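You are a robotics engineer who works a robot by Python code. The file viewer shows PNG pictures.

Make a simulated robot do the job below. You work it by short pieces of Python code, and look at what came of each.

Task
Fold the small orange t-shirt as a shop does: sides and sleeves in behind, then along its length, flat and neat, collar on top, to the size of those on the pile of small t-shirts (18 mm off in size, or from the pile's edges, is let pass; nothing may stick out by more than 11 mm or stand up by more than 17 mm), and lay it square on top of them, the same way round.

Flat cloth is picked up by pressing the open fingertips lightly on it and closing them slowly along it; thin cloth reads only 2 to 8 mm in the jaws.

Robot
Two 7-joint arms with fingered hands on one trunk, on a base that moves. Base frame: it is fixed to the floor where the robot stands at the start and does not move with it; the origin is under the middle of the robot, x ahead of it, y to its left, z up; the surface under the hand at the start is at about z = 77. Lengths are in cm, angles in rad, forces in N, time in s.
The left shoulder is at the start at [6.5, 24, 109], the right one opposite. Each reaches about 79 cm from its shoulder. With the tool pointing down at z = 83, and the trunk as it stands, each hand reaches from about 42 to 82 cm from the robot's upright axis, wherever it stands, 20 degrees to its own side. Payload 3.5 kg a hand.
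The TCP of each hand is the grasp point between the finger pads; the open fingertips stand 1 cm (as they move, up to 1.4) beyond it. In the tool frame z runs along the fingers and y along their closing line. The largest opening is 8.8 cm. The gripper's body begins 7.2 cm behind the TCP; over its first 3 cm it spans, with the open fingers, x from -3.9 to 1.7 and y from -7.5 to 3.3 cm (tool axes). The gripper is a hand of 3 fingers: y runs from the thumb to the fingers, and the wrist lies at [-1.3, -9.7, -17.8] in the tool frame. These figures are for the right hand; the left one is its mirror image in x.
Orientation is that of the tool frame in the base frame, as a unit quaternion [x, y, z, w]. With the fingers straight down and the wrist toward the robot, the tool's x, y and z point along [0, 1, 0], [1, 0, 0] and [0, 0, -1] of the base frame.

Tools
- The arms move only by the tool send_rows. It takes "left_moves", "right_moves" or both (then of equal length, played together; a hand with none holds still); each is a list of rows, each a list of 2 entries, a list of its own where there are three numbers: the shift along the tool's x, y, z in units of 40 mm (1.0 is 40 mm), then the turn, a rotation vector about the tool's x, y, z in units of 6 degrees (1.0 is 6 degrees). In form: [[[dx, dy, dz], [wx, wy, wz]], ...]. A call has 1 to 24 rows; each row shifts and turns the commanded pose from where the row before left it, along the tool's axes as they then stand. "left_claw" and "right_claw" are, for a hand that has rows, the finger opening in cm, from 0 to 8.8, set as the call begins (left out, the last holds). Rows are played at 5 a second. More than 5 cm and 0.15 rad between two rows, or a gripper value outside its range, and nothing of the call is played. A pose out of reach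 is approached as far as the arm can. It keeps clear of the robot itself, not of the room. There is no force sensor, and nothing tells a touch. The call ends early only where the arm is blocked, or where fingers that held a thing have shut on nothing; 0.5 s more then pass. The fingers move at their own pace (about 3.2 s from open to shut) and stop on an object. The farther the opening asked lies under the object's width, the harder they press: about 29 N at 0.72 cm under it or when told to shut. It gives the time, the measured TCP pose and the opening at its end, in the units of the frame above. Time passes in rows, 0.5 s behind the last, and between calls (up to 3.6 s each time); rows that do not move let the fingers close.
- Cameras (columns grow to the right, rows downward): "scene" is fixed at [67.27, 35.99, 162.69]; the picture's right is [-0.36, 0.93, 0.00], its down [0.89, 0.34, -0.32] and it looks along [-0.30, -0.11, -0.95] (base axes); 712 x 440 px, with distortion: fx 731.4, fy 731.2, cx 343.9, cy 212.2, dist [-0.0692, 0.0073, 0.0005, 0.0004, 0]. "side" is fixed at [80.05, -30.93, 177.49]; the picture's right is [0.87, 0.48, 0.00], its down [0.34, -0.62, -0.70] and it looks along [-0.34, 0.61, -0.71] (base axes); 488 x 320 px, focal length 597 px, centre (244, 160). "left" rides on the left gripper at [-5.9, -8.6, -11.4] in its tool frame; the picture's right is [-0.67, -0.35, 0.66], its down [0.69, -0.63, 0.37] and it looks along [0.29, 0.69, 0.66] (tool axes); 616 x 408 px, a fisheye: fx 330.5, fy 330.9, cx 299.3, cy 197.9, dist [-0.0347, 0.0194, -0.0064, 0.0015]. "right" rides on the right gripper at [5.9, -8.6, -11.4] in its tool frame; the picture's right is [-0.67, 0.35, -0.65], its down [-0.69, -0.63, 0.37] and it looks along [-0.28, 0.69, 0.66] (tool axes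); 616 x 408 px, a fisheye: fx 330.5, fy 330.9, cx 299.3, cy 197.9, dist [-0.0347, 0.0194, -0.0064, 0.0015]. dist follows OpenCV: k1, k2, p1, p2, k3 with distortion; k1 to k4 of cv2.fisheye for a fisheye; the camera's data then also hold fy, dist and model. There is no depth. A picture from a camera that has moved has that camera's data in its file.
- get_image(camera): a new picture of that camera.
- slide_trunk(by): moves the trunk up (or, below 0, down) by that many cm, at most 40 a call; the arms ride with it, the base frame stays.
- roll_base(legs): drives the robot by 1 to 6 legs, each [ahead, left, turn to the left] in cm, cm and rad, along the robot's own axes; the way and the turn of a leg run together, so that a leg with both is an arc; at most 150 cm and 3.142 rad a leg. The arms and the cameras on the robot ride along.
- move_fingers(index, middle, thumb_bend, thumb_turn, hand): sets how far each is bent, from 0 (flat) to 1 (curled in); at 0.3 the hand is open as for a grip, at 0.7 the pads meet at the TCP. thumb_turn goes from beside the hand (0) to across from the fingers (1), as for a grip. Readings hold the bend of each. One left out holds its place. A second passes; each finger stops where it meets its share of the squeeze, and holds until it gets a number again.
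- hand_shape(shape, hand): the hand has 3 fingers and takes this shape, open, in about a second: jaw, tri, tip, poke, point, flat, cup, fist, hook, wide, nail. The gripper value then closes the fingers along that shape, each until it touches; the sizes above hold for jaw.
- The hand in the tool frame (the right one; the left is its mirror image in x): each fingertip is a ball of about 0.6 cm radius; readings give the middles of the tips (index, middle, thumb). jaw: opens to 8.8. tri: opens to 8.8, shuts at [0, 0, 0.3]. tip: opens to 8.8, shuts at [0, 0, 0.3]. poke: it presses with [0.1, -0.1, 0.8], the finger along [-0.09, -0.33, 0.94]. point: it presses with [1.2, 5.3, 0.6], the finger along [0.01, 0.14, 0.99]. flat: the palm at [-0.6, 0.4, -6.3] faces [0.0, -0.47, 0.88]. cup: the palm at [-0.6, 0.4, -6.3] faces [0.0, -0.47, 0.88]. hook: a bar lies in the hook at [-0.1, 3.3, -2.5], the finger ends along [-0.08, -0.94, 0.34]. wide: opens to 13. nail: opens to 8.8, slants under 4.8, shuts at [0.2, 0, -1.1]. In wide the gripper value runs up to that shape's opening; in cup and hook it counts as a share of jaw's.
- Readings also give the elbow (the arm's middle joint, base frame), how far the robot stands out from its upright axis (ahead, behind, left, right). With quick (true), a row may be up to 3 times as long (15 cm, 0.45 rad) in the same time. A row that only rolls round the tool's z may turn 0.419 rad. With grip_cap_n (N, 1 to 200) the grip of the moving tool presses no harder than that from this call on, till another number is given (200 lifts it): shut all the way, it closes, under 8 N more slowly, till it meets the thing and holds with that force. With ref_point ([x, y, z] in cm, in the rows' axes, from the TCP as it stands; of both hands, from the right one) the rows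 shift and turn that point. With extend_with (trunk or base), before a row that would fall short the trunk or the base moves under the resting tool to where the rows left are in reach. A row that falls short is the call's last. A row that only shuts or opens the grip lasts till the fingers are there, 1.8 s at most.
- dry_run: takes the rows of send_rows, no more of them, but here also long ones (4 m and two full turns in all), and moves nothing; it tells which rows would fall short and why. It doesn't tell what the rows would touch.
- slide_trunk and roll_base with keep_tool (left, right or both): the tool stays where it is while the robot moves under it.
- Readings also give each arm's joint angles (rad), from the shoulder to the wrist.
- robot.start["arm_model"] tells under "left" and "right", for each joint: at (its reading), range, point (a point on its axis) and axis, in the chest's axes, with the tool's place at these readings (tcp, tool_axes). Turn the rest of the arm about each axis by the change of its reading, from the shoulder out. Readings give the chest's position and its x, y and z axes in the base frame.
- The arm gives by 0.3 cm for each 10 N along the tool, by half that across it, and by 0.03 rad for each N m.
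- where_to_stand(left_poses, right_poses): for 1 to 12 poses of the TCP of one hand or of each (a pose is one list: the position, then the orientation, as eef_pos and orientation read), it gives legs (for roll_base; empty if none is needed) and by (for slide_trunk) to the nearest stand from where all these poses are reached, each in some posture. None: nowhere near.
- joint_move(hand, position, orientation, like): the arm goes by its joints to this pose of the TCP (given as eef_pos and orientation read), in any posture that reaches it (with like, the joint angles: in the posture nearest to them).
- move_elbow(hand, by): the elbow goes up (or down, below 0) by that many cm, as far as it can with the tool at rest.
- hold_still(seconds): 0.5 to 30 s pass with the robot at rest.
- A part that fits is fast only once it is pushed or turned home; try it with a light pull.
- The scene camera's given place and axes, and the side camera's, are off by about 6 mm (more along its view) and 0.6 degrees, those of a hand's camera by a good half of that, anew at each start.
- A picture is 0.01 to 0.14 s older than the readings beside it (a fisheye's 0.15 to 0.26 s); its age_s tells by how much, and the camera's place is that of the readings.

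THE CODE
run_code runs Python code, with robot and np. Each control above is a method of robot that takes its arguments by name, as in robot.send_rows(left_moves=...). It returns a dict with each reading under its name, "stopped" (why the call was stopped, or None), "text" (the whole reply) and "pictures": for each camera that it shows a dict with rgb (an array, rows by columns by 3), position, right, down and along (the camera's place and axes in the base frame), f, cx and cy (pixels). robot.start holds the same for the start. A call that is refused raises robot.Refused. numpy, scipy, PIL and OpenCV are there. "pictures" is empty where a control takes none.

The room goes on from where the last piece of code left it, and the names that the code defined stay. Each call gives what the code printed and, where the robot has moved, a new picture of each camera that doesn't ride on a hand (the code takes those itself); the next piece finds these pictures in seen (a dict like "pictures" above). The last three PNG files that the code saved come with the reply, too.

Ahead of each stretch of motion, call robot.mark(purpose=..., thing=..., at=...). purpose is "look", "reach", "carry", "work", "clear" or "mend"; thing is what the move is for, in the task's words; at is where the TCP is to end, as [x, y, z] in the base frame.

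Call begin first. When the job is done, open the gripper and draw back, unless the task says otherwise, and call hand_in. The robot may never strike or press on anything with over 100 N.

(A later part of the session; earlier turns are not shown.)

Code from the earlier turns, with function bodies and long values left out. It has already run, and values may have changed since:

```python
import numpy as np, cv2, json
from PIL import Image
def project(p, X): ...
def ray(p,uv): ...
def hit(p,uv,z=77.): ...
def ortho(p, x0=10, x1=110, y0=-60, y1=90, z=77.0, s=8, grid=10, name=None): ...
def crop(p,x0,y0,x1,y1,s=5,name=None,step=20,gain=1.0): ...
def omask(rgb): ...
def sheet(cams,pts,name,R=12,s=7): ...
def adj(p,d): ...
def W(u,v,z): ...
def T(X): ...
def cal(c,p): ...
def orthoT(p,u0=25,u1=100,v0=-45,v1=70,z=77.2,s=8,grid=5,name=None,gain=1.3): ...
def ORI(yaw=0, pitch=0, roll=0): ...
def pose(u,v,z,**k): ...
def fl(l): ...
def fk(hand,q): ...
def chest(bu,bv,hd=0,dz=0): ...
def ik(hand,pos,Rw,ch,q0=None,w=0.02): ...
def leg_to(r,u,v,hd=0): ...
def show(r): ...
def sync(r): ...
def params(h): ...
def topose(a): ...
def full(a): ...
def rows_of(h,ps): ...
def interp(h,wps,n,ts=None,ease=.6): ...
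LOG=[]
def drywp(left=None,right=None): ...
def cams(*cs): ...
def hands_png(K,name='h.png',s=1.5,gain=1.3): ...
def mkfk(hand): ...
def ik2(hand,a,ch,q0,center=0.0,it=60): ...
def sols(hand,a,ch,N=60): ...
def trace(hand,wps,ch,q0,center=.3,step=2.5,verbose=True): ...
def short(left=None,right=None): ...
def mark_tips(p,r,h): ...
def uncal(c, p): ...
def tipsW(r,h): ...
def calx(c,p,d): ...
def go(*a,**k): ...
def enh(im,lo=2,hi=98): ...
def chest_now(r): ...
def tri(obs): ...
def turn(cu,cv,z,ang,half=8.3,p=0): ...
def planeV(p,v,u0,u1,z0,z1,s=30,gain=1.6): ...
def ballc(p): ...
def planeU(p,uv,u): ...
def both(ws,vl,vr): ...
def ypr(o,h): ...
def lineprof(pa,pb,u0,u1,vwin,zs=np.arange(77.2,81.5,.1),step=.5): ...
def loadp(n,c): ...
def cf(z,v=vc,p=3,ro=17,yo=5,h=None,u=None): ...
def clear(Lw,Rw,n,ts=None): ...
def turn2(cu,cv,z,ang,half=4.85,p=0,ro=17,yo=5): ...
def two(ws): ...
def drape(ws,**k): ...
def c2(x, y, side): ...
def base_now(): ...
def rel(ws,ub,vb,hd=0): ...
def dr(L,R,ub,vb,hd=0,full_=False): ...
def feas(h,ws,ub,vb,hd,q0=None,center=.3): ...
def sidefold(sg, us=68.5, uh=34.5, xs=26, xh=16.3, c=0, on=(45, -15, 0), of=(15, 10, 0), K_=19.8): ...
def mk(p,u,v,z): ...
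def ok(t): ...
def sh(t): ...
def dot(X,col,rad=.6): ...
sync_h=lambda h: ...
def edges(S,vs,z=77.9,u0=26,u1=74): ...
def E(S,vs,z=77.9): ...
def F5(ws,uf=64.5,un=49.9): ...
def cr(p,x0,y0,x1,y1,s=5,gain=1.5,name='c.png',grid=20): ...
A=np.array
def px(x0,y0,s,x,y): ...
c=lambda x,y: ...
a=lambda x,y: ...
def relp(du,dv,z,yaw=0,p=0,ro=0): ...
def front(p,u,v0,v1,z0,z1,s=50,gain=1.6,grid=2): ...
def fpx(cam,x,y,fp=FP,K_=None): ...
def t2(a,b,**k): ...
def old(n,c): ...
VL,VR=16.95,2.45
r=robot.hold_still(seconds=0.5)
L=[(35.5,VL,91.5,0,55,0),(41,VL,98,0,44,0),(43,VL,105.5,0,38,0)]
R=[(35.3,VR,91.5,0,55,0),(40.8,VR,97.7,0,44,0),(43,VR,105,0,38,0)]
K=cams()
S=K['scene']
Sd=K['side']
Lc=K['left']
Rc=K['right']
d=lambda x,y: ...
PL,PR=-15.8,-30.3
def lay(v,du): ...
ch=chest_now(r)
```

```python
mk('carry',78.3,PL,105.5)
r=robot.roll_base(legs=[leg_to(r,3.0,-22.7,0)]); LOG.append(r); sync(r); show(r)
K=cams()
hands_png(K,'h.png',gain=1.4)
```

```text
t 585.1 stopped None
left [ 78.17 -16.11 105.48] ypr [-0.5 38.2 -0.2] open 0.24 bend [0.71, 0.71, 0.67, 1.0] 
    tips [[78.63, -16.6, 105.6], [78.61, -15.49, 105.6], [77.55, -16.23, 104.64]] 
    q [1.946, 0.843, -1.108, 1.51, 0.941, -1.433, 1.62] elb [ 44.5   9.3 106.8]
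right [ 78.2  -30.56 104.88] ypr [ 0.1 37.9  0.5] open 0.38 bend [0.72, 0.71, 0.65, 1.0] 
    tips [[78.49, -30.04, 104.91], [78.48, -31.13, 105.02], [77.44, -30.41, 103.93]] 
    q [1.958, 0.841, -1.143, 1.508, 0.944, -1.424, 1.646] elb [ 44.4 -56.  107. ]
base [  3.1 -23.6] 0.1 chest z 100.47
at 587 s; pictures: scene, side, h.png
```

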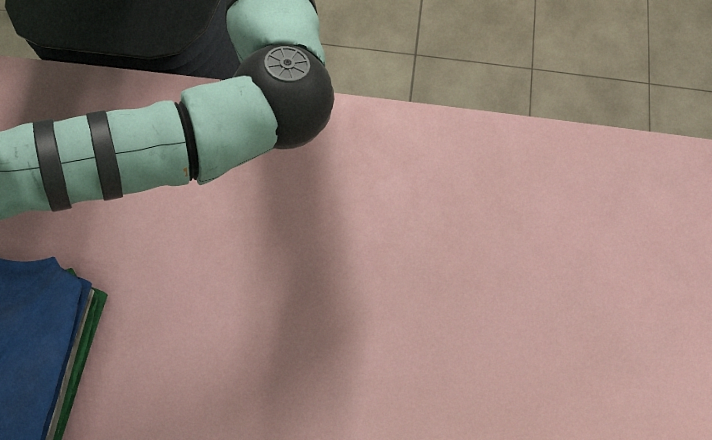

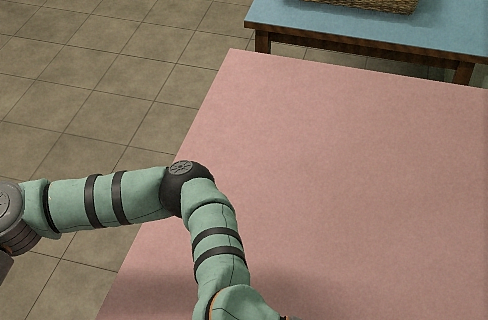

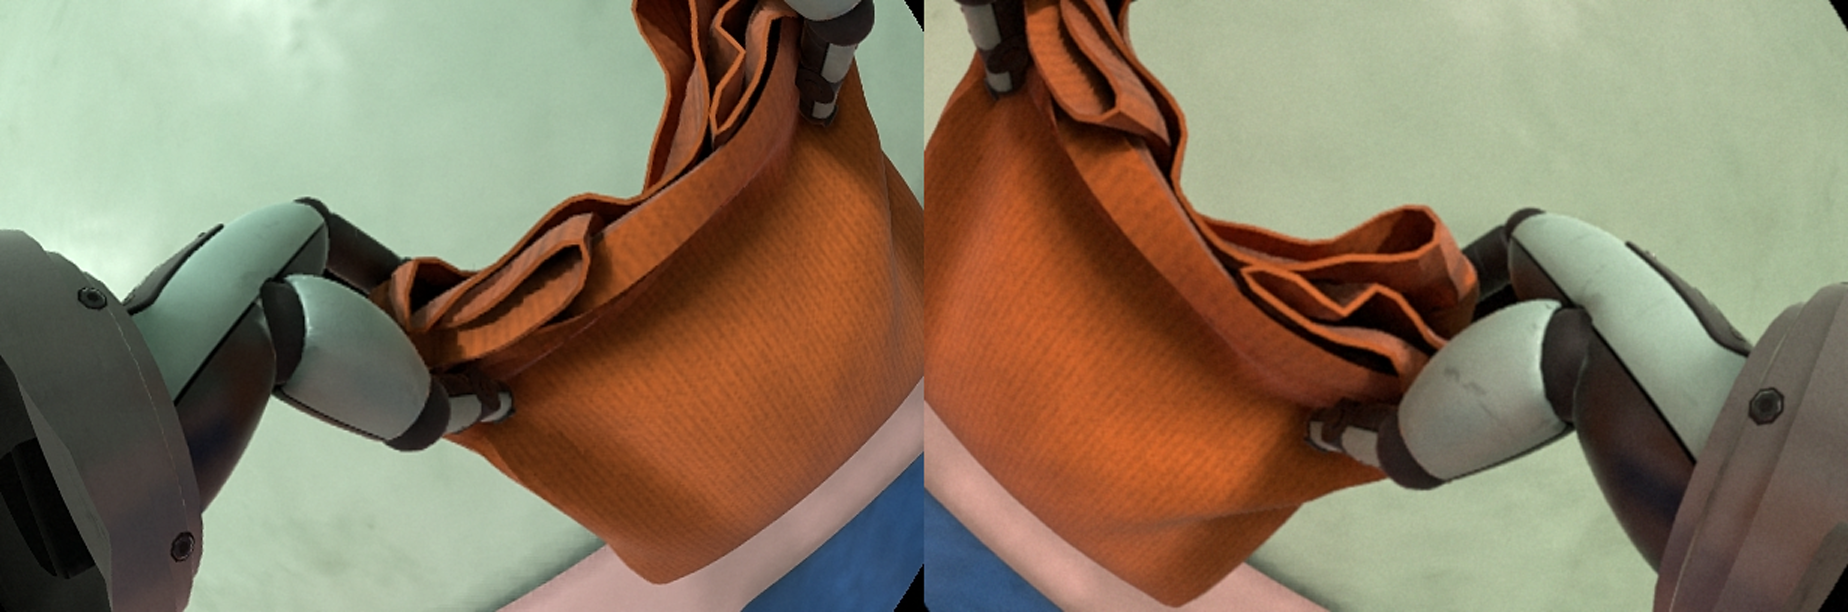

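```python
mk('carry',76.4,PL,97.5)
go([(77.2,PL,101.5,0,38,0),(76.2,PL,97.7,0,40,0)],[(77.9,PR,101,0,38,0),(76.9,PR,97.1,0,40,0)],n=7)
K=cams()
hands_png(K,'h.png',gain=1.4)
Image.fromarray(np.hstack([orthoT(K[c],64,90,-38,-8,z=82.9,s=24,grid=2,gain=1.6) for c in('left','right')])).save('a.png')
```

```text
t 588.9 stopped None
left [ 76.12 -15.77  97.75] ypr [-0.1 39.9 -0.2] open 0.24 bend [0.71, 0.71, 0.67, 1.0] 
    tips [[76.59, -16.25, 97.88], [76.56, -15.14, 97.89], [75.54, -15.89, 96.89]] 
    q [1.785, 0.871, -1.155, 1.696, 0.757, -1.485, 1.819] elb [ 44.3  11.3 102.6]
right [ 76.81 -30.24  97.14] ypr [ 0.4 40.  -0.1] open 0.38 bend [0.72, 0.71, 0.65, 1.0] 
    tips [[77.1, -29.72, 97.18], [77.09, -30.81, 97.29], [76.09, -30.09, 96.17]] 
    q [1.794, 0.838, -1.176, 1.653, 0.735, -1.461, 1.819] elb [ 44.6 -57.2 102.4]
base [  3.1 -23.6] 0.1 chest z 100.55
  err left [-0.08  0.03  0.05]
  err right [-0.09  0.06  0.04]
at 589 s; pictures: scene, side, h.png, a.png
```

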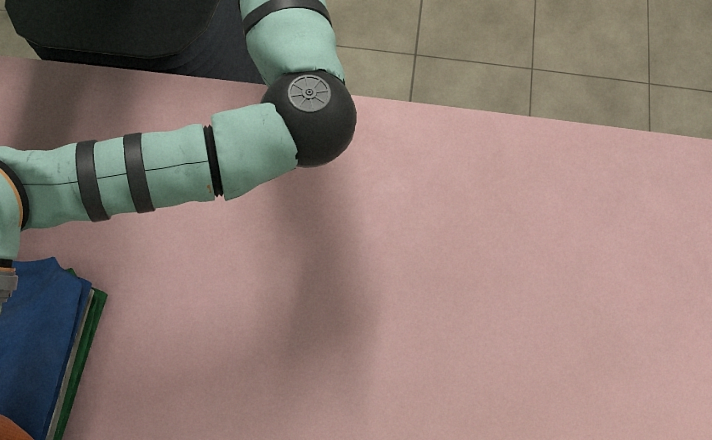

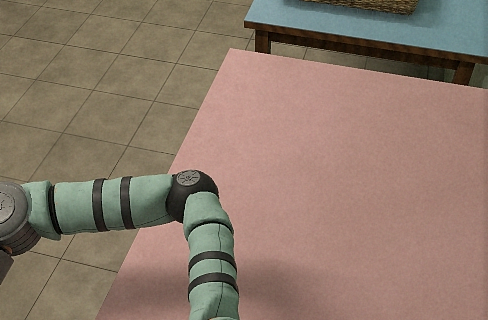

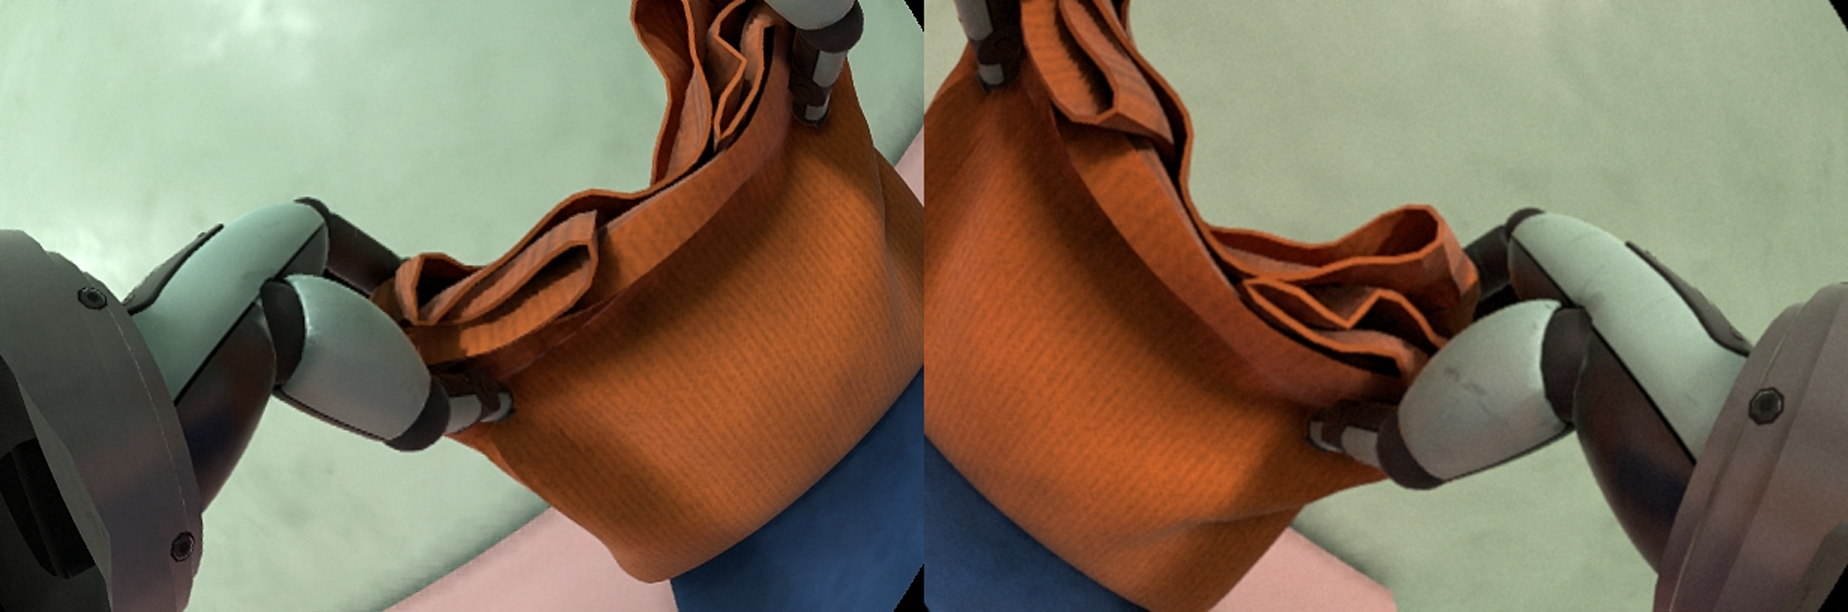

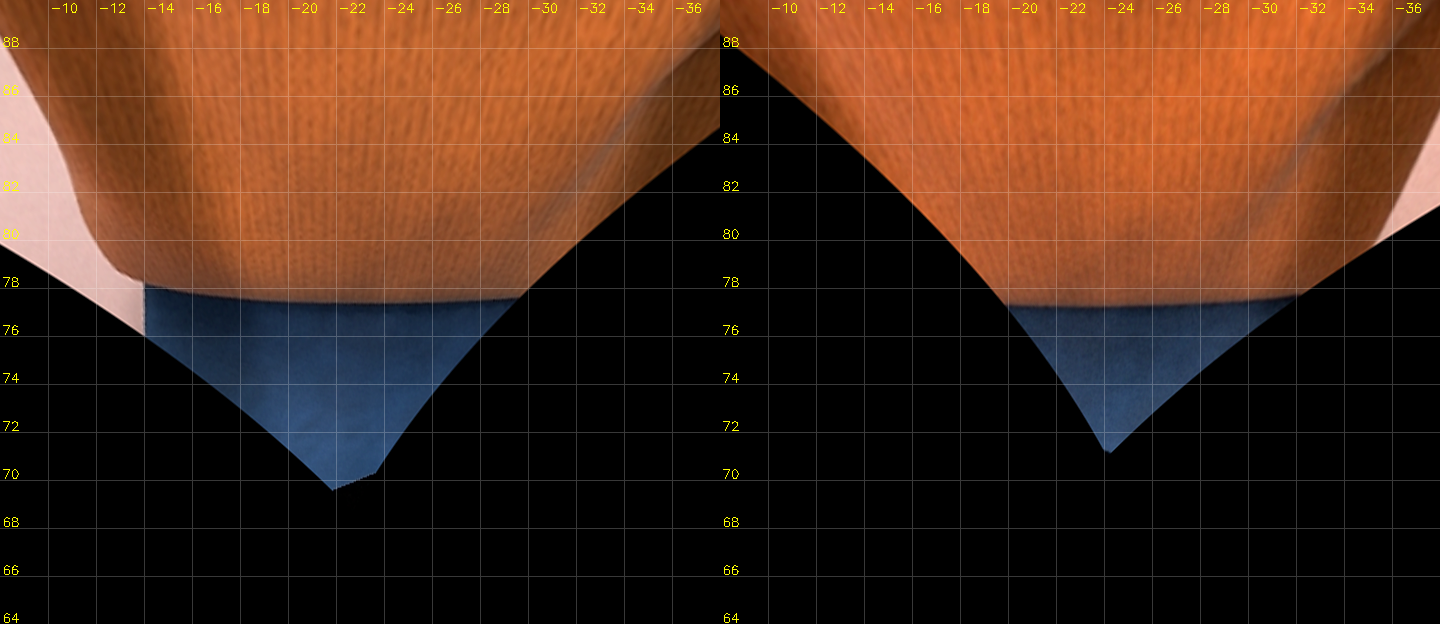

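```python
PL,PR=-16.1,-30.6
def lay(v,du): return [(73.6+du,v,94.2,0,44,0),(70.4+du,v,91.3,0,48,0),(67.8+du,v,88.5,0,52,0),(66.2+du,v,86.5,0,55,0)]
mk('carry',65.7,PL,86.5)
go(lay(PL,-.5),lay(PR,.5),n=14,ease=.5)
K=cams()
hands_png(K,'h.png',gain=1.5)
orthoT(K['scene'],50,84,-30,-4,z=83.5,s=24,grid=2,gain=1.6,name='o.png');
```

```text
t 592.4 stopped None
left [ 65.63 -16.04  86.54] ypr [-0.4 55.2  0.3] open 0.24 bend [0.71, 0.71, 0.67, 1.0] 
    tips [[66.04, -16.53, 86.79], [66.06, -15.48, 86.86], [65.29, -16.16, 85.56]] 
    q [1.419, 0.843, -1.29, 2.091, 0.225, -1.887, 2.243] elb [41.8 13.6 92. ]
right [ 66.56 -30.61  86.5 ] ypr [-0.2 54.7  0.4] open 0.28 bend [0.71, 0.71, 0.65, 1.0] 
    tips [[66.88, -30.27, 86.67], [66.92, -31.25, 86.67], [66.11, -30.46, 85.38]] 
    q [1.45, 0.838, -1.309, 2.054, 0.239, -1.861, 2.258] elb [ 42.2 -60.2  92.7]
base [  3.1 -23.6] 0.1 chest z 100.52
  err left [-0.07  0.06  0.04]
  err right [-0.14 -0.01  0.  ]
at 592 s; pictures: scene, side, h.png, o.png
```

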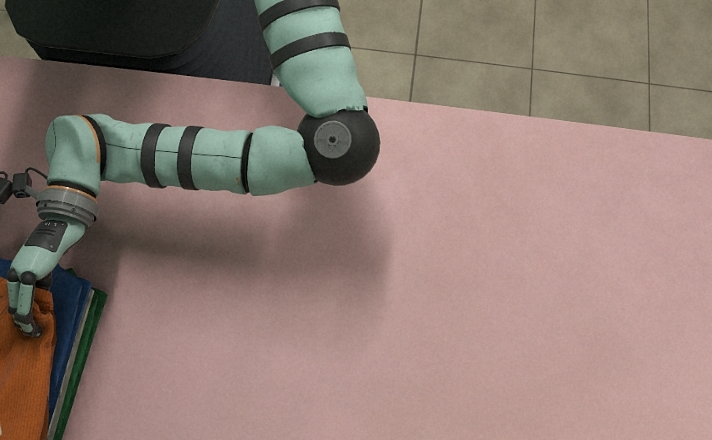

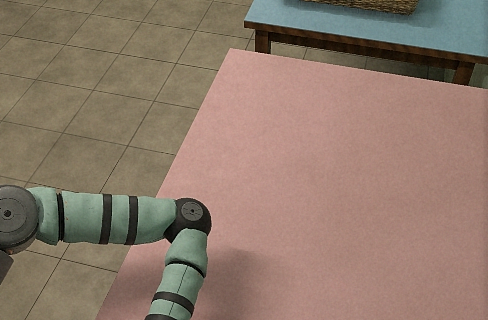

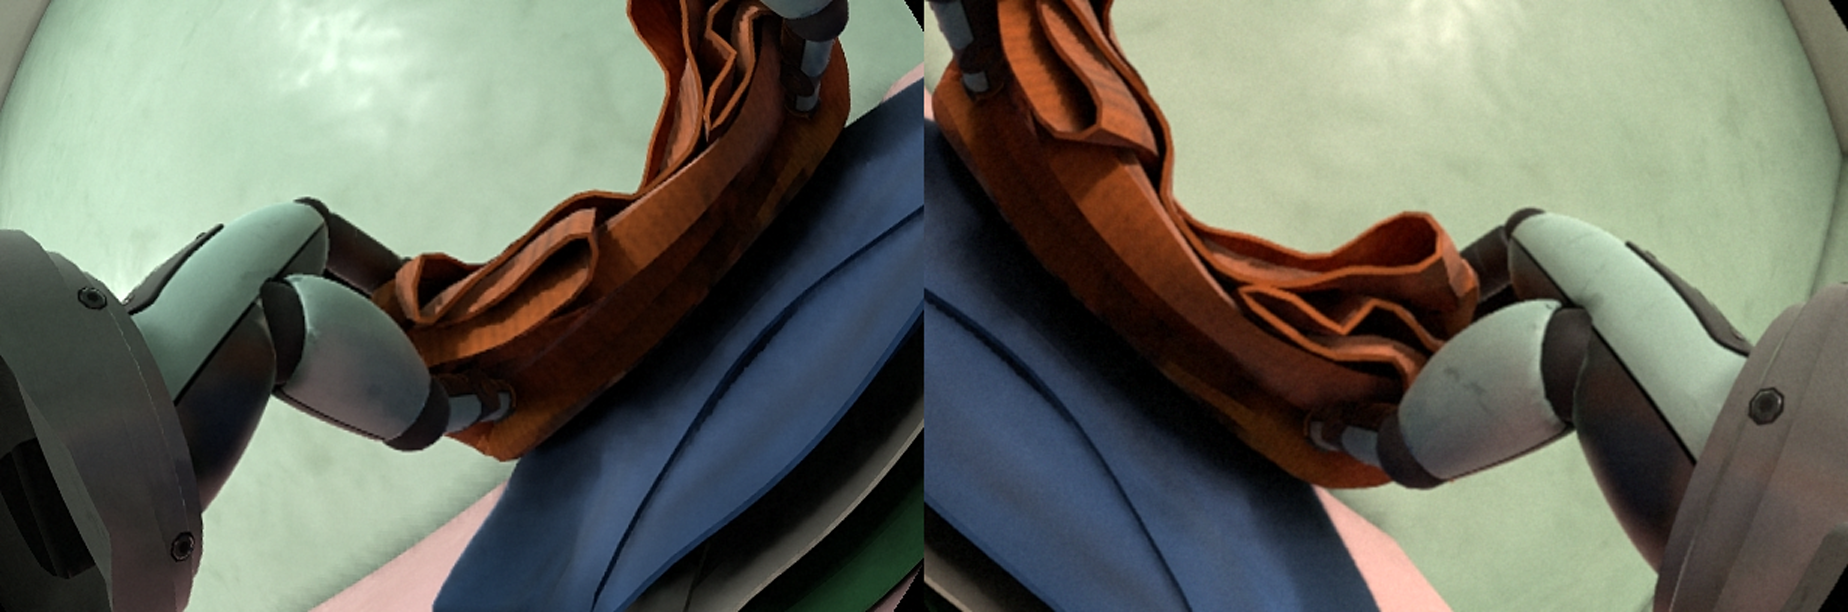

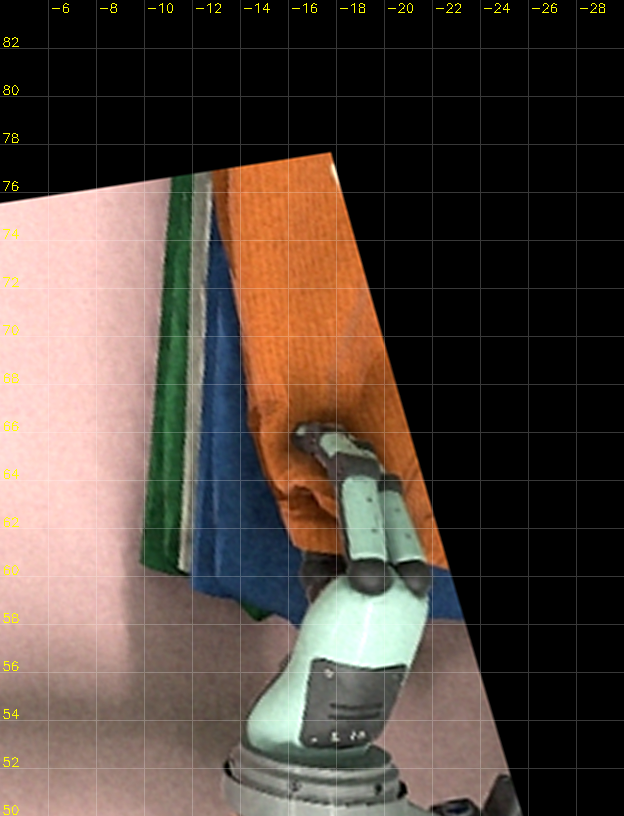

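```python
FP3=(67,-38,-8,78,92,45)
Image.fromarray(np.vstack([front(K['left'],*FP3,gain=2.2),front(K['right'],*FP3,gain=2.2)])).save('a.png')
Image.fromarray(np.hstack([orthoT(K[c],54,76,-38,-8,z=82.8,s=26,grid=2,gain=2.0) for c in('left','right')])).save('b.png')
print([np.round(T(K[c]['position']),1) for c in('left','right')])
```

```text
[array([ 50.8, -21.8,  85.8]), array([ 52.8, -24.8,  86.4])]
at 592 s; pictures: a.png, b.png
```

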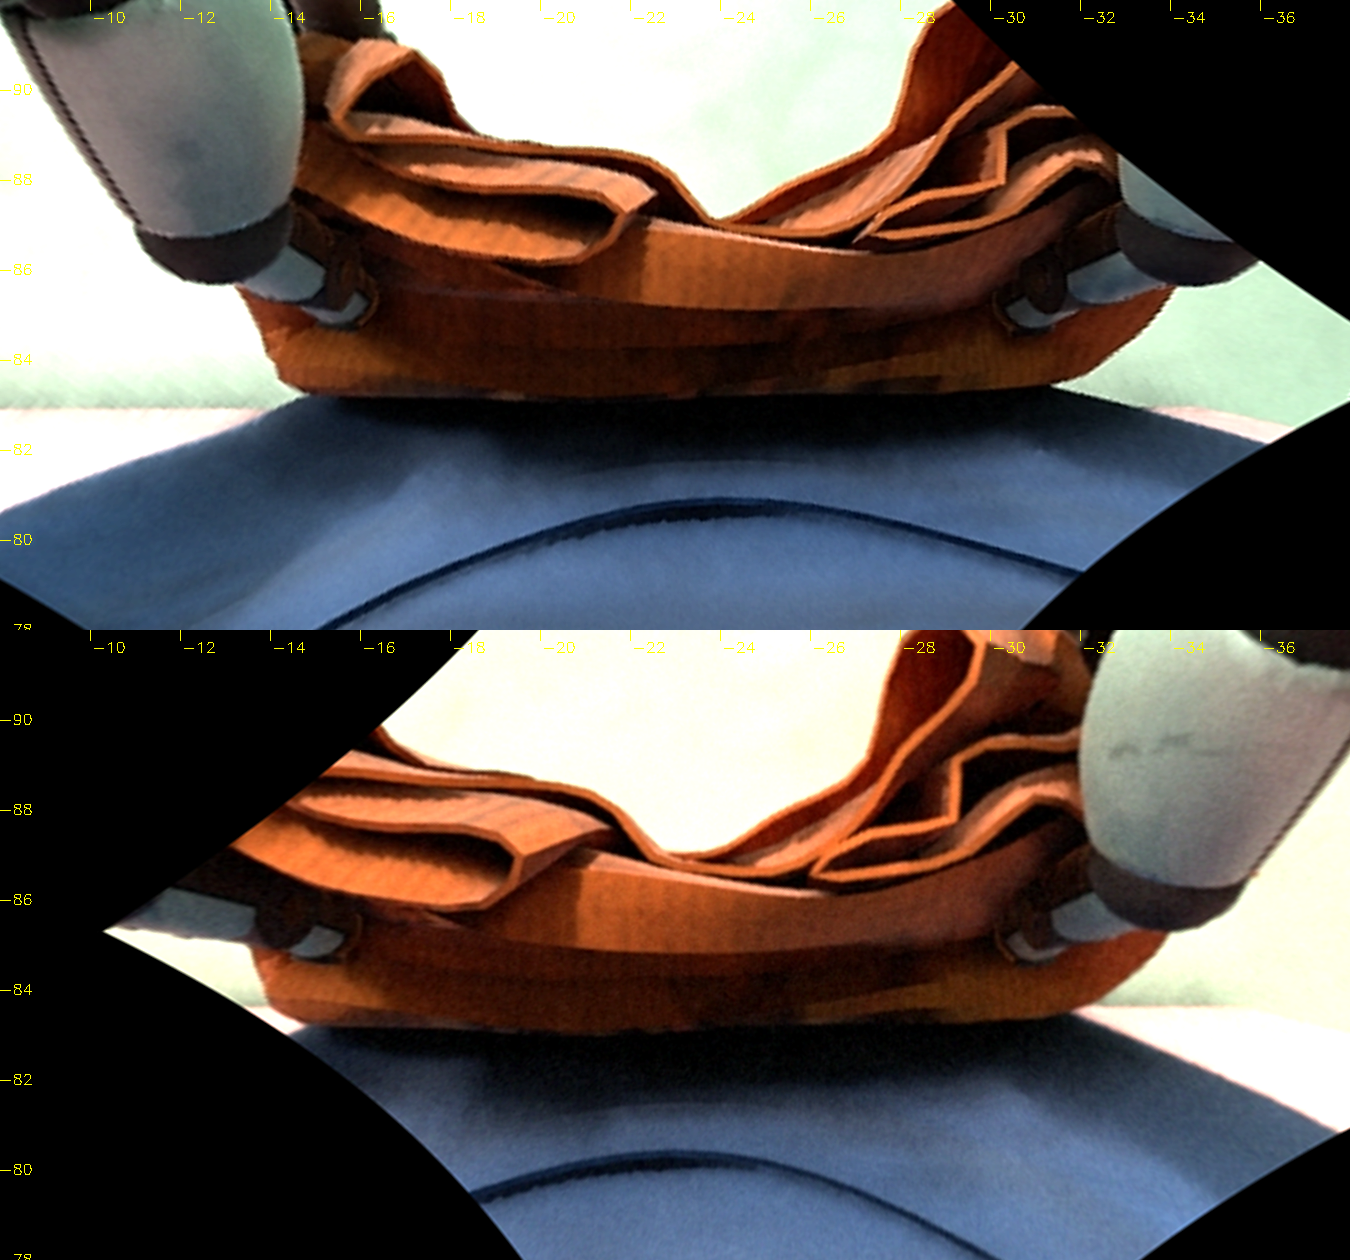

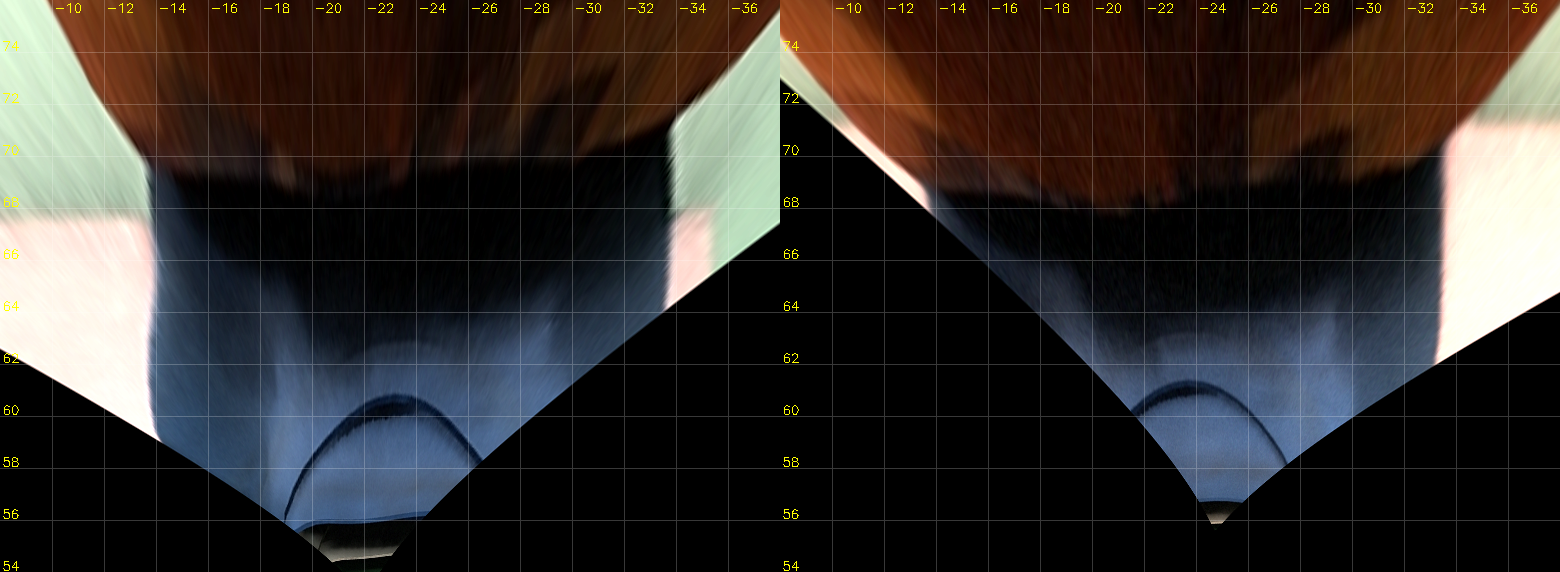

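```python
mk('carry',63.9,PL,85.1)
go([(64.6,PL,85.7,0,56,0),(63.9,PL,85.1,0,57,0)],[(65.6,PR,85.8,0,56,0),(64.95,PR,85.25,0,57,0)],n=6,ease=.6)
K=cams()
hands_png(K,'h.png',gain=1.7)
orthoT(K['scene'],50,84,-30,-4,z=84,s=24,grid=2,gain=1.6,name='o.png');
```

```text
t 594.3 stopped None
left [ 63.83 -16.08  85.08] ypr [-0.3 56.9  0.3] open 0.24 bend [0.71, 0.71, 0.67, 1.0] 
    tips [[64.24, -16.57, 85.34], [64.35, -15.53, 85.31], [63.52, -16.2, 84.09]] 
    q [1.356, 0.822, -1.307, 2.121, 0.147, -1.944, 2.271] elb [41.1 13.7 90.2]
right [ 64.85 -30.6   85.3 ] ypr [ 0.1 57.2  0.2] open 0.28 bend [0.71, 0.71, 0.65, 1.0] 
    tips [[65.15, -30.26, 85.48], [65.2, -31.24, 85.49], [64.44, -30.45, 84.16]] 
    q [1.391, 0.822, -1.326, 2.086, 0.15, -1.915, 2.286] elb [ 41.6 -60.3  90.9]
base [  3.1 -23.6] 0.1 chest z 100.53
  err left [-0.07  0.02 -0.02]
  err right [-0.1  -0.    0.05]
at 595 s; pictures: scene, side, h.png, o.png
```

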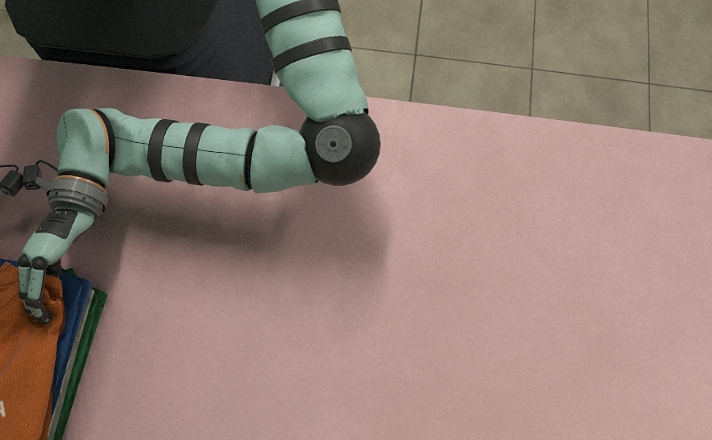

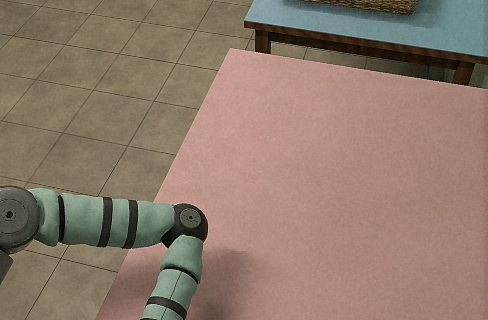

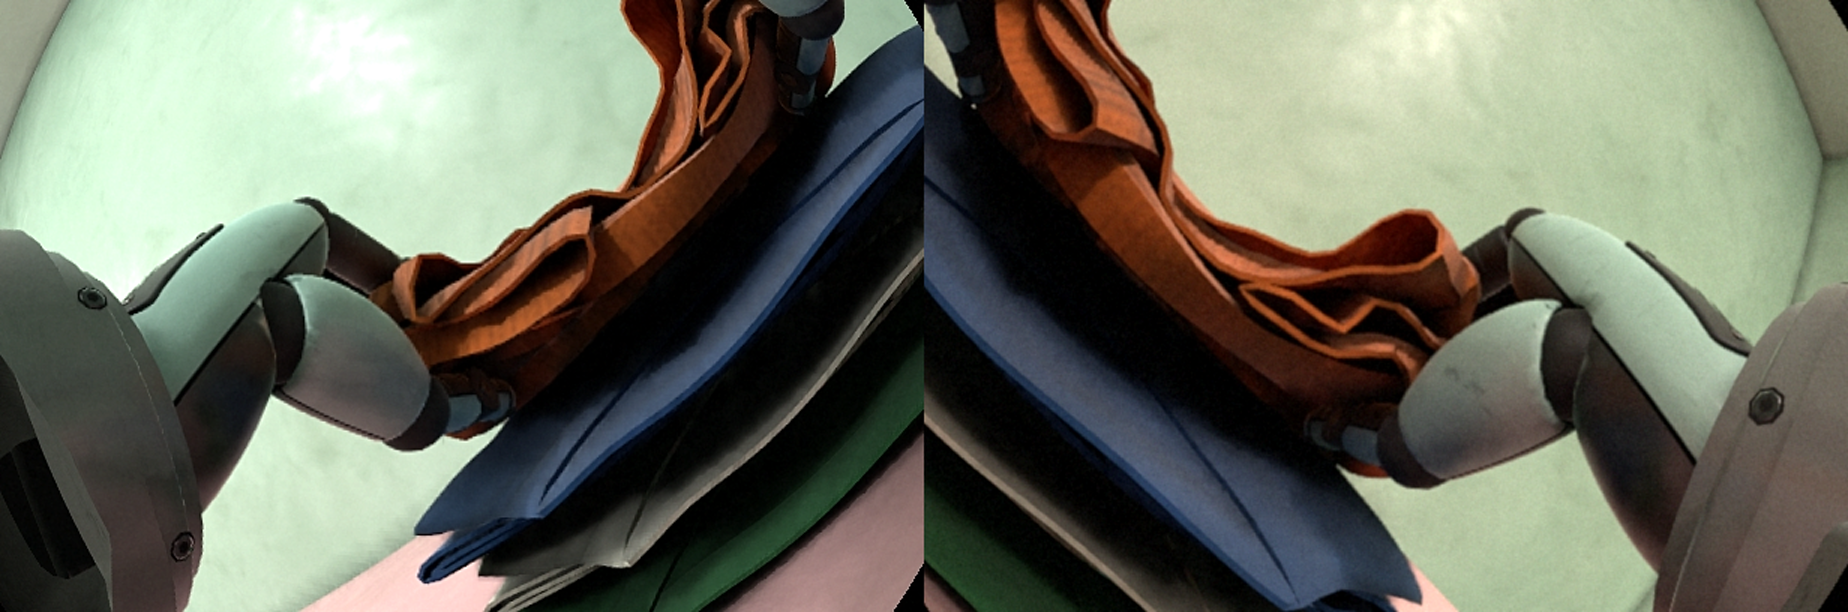

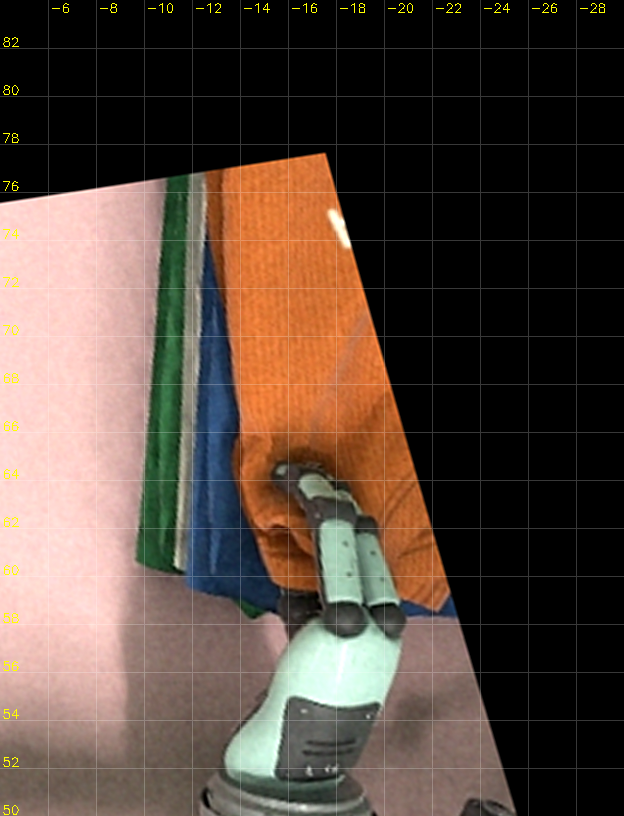

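```python
mk('clear',61.2,PR-.3,86.5)
go(None,[(65.7,PR,86.45,0,57,0),(61.2,PR-.3,86.5,0,57,0)],n=14,ease=0,ts=[0,.5,1],right_claw=3.5)
K=cams()
hands_png(K,'h.png',gain=1.9)
```

```text
t 598.1 stopped None
left [ 63.84 -16.09  85.07] ypr [-0.  56.9  0.2] open 0.24 bend [0.71, 0.71, 0.67, 1.0] 
    tips [[64.25, -16.57, 85.33], [64.36, -15.53, 85.3], [63.53, -16.21, 84.08]] 
    q [1.354, 0.82, -1.306, 2.121, 0.148, -1.948, 2.269] elb [41.1 13.7 90.1]
right [ 61.13 -30.92  86.5 ] ypr [-0.1 57.1  0.2] open 3.62 bend [0.54, 0.54, 0.53, 1.0] 
    tips [[62.67, -30.42, 88.22], [62.67, -31.82, 88.31], [59.94, -30.96, 84.36]] 
    q [1.346, 0.833, -1.292, 2.232, 0.202, -2.061, 2.279] elb [ 40.9 -60.9  90. ]
base [  3.1 -23.6] 0.1 chest z 100.51
  err right [-0.07 -0.02  0.  ]
at 598 s; pictures: scene, side, h.png
```

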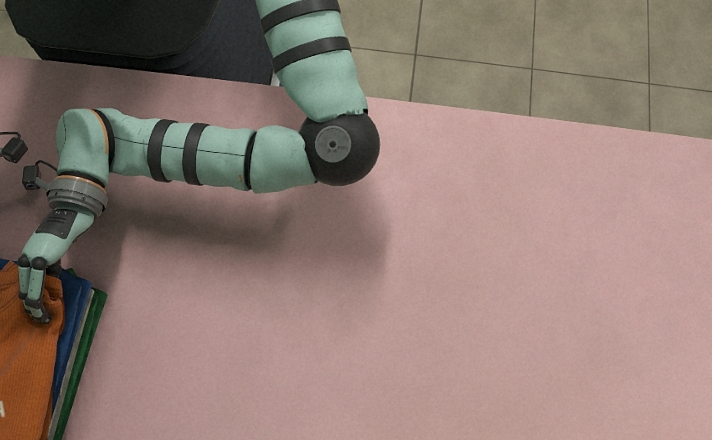

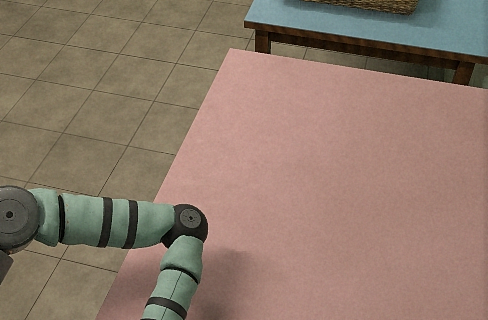

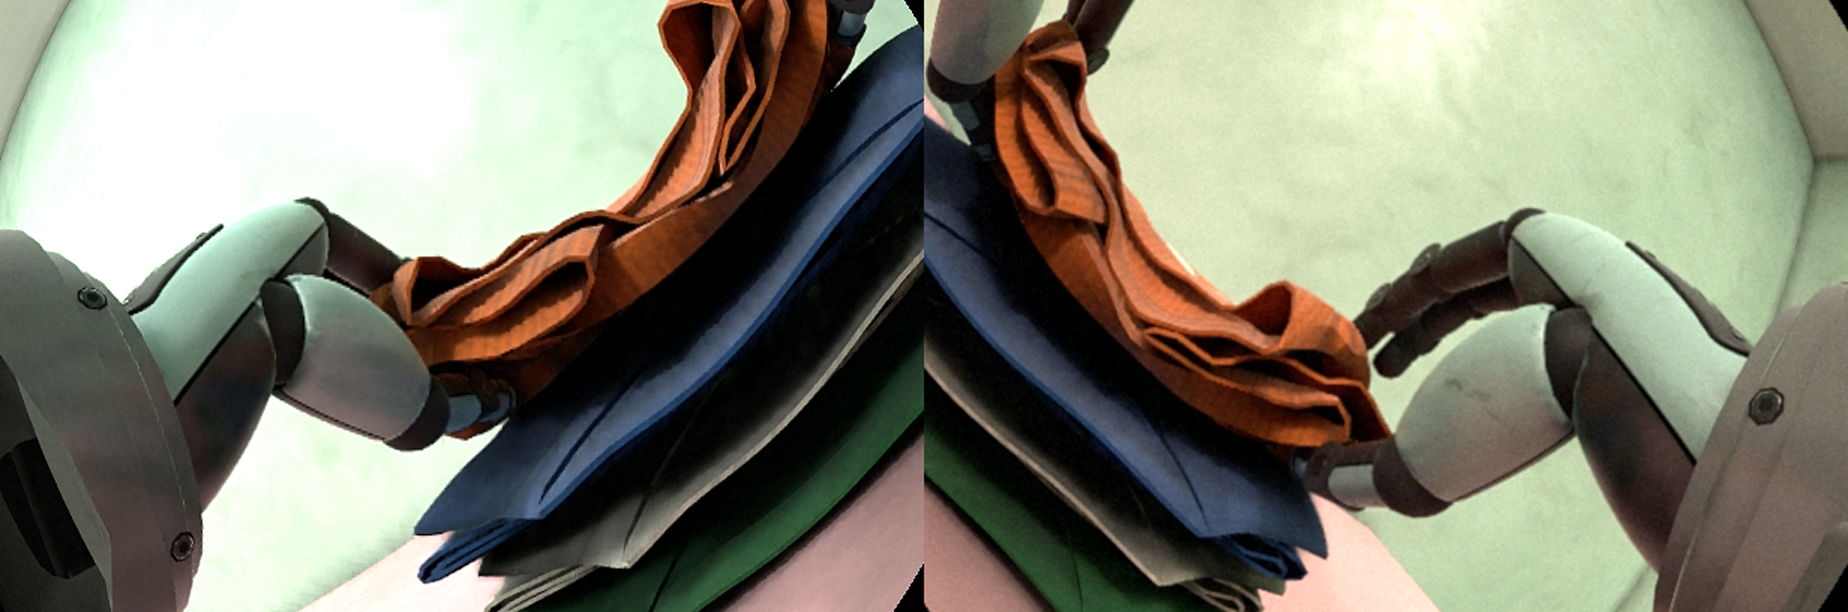

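```python
R=[(58.5,PR-.6,86.3,0,56,0),(55.3,PR-1.2,86.3,0,52,0)]
print(short(None,R))
mk('clear',55.3,PR-1.2,86.3)
go(None,R,n=8,ease=.4)
K=cams()
hands_png(K,'h.png',gain=1.9)
FP3=(59,-38,-8,77,91,45)
Image.fromarray(np.vstack([front(K['left'],*FP3,gain=2.2),front(K['right'],*FP3,gain=2.2)])).save('a.png')
```

```text
every row is in reach
t 600.0 stopped None
left [ 63.82 -16.09  85.1 ] ypr [-0.  56.9  0.2] open 0.24 bend [0.71, 0.71, 0.67, 1.0] 
    tips [[64.23, -16.57, 85.36], [64.34, -15.53, 85.33], [63.51, -16.21, 84.11]] 
    q [1.356, 0.82, -1.304, 2.122, 0.15, -1.95, 2.269] elb [41.2 13.7 90. ]
right [ 55.18 -31.84  86.37] ypr [ 0.2 52.   0.1] open 3.62 bend [0.54, 0.54, 0.53, 1.0] 
    tips [[56.87, -31.33, 87.94], [56.88, -32.73, 88.04], [53.8, -31.89, 84.35]] 
    q [1.216, 0.812, -1.201, 2.445, 0.325, -2.269, 2.238] elb [ 39.1 -61.4  86.9]
base [  3.1 -23.6] 0.1 chest z 100.44
  err right [-0.12 -0.04  0.07]
at 600 s; pictures: scene, side, h.png, a.png
```

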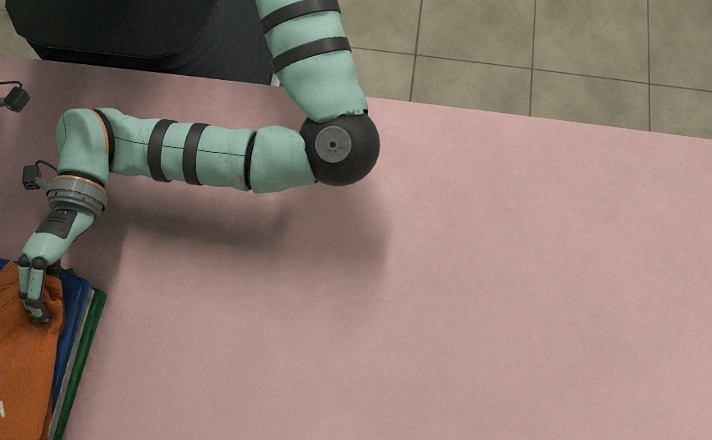

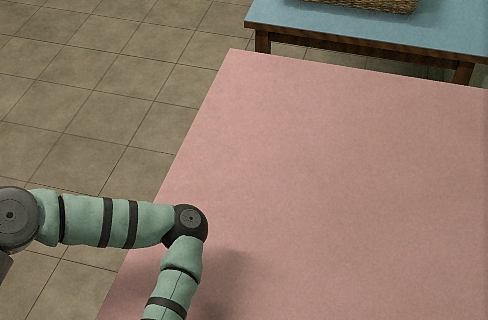

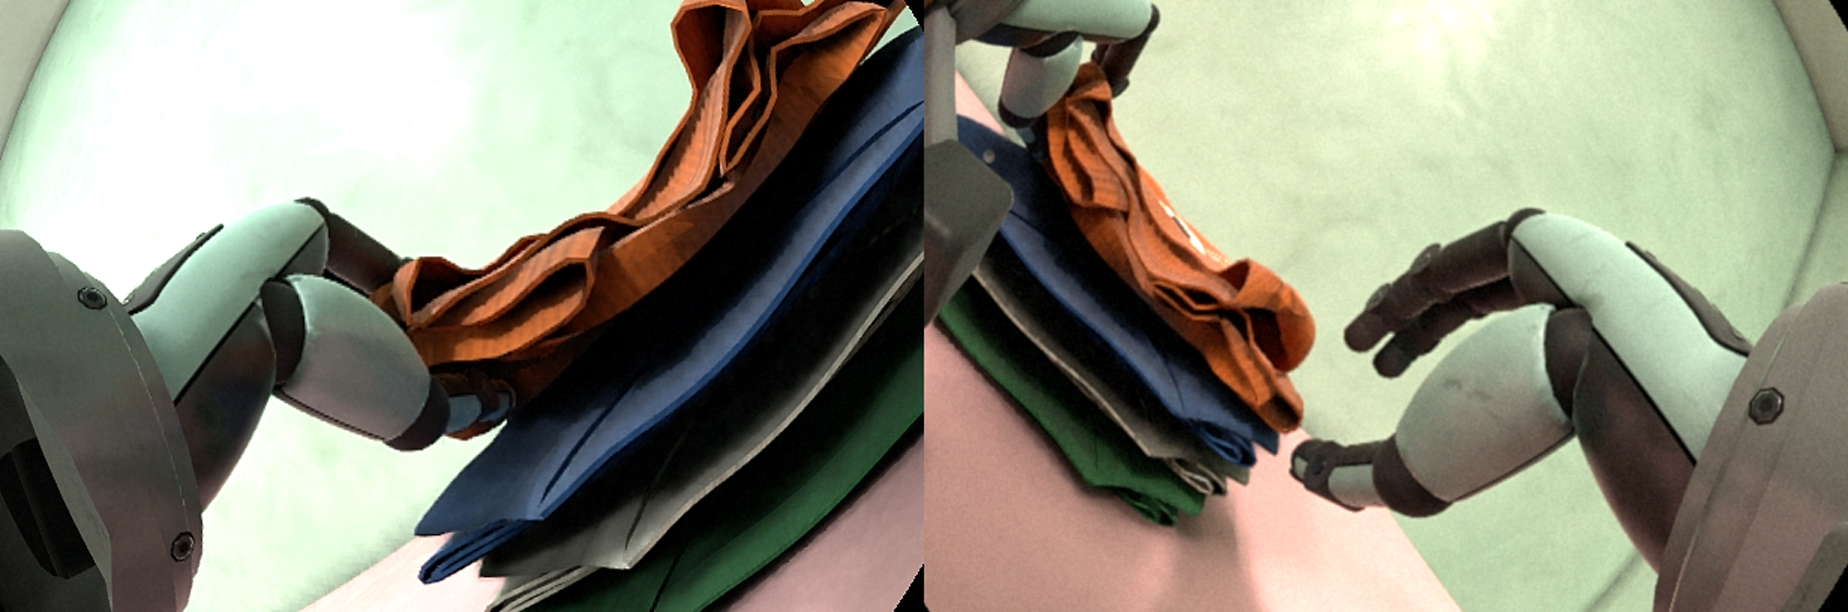

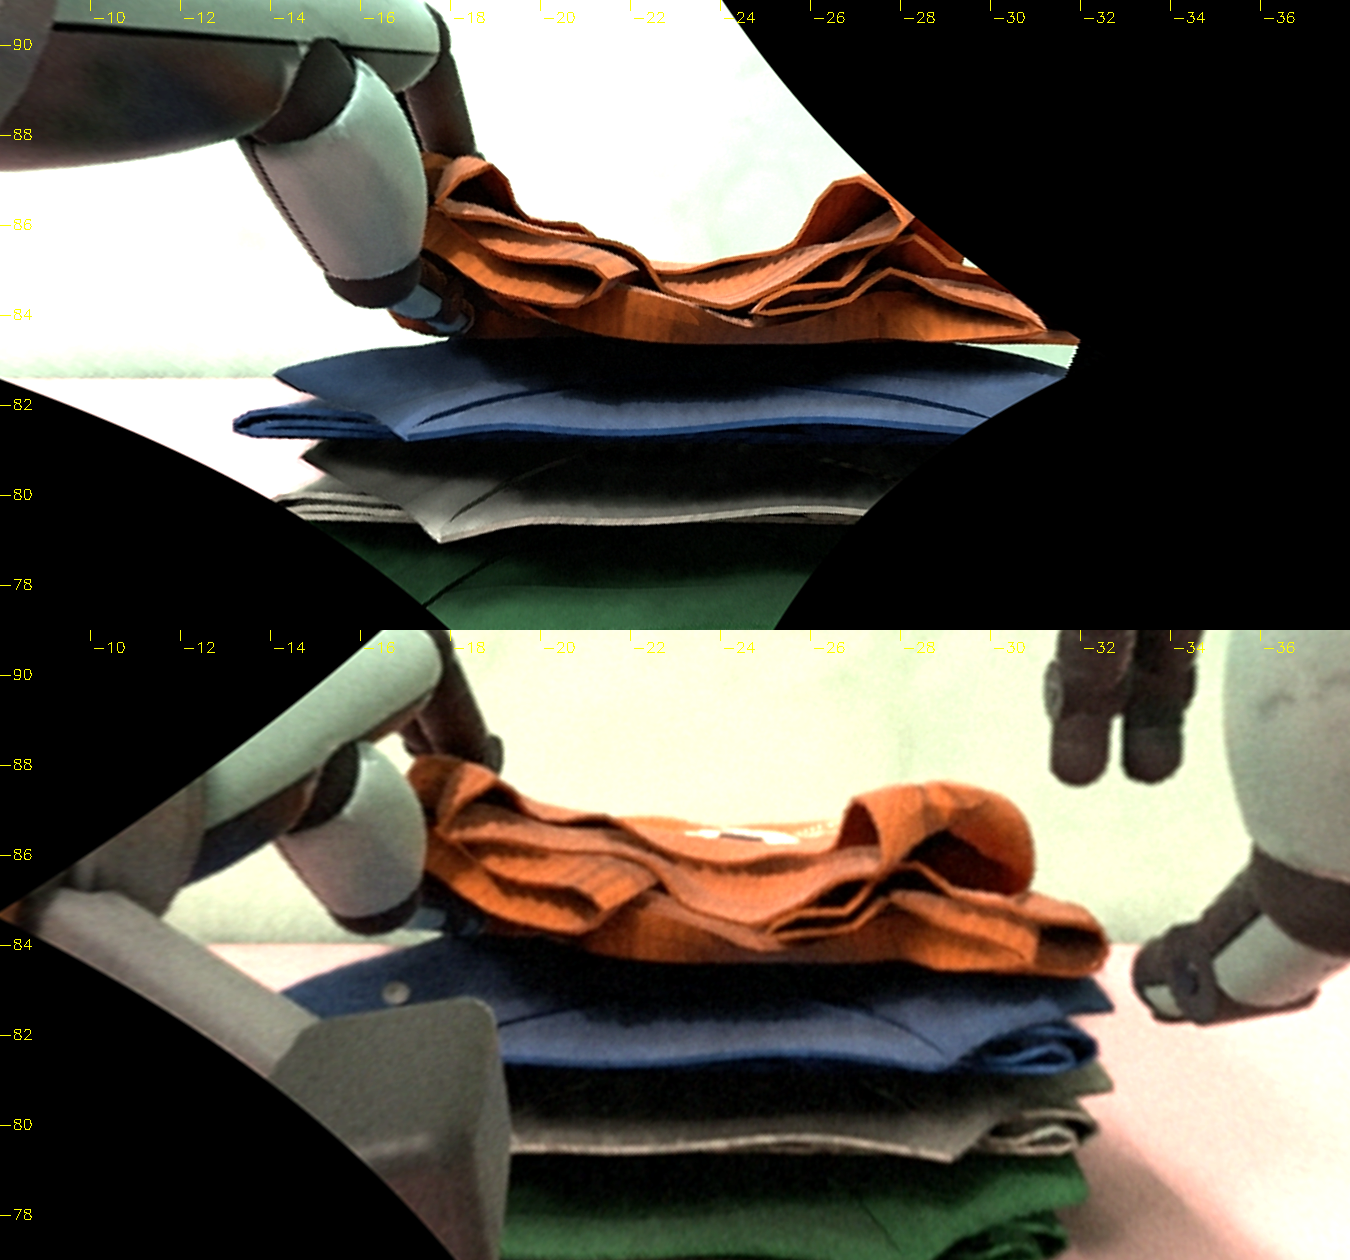

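```python
L=[(64.7,PL,86.35,0,57,0),(60.5,PL+.3,86.4,0,57,0),(55.6,PL+1.2,86.4,0,52,0)]
print(short(L,None))
mk('clear',55.6,PL+1.2,86.4)
go(L,None,n=20,ease=0,ts=[0,.35,.7,1],left_claw=3.5)
K=cams()
hands_png(K,'h.png',gain=1.7)
FP3=(59,-38,-8,78,90,45)
Image.fromarray(np.vstack([front(K['left'],*FP3,gain=2.2),front(K['right'],*FP3,gain=2.2)])).save('a.png')
orthoT(K['scene'],50,84,-30,-4,z=84.5,s=24,grid=2,gain=1.6,name='o.png');
```

```text
every row is in reach
t 604.7 stopped None
left [ 55.53 -14.85  86.4 ] ypr [ 0.1 52.1 -0.2] open 3.56 bend [0.54, 0.54, 0.53, 1.0] 
    tips [[57.26, -15.38, 88.07], [57.16, -13.92, 88.01], [54.21, -14.78, 84.4]] 
    q [1.203, 0.815, -1.187, 2.436, 0.302, -2.239, 2.217] elb [38.8 14.8 86.8]
right [ 55.23 -31.82  86.35] ypr [ 0.2 52.   0.1] open 3.62 bend [0.54, 0.54, 0.53, 1.0] 
    tips [[56.91, -31.31, 87.92], [56.93, -32.71, 88.02], [53.85, -31.87, 84.33]] 
    q [1.216, 0.812, -1.204, 2.442, 0.321, -2.265, 2.239] elb [ 39.  -61.5  87. ]
base [  3.1 -23.6] 0.1 chest z 100.51
  err left [-0.07  0.05  0.  ]
at 605 s; pictures: scene, side, h.png, a.png, o.png
```

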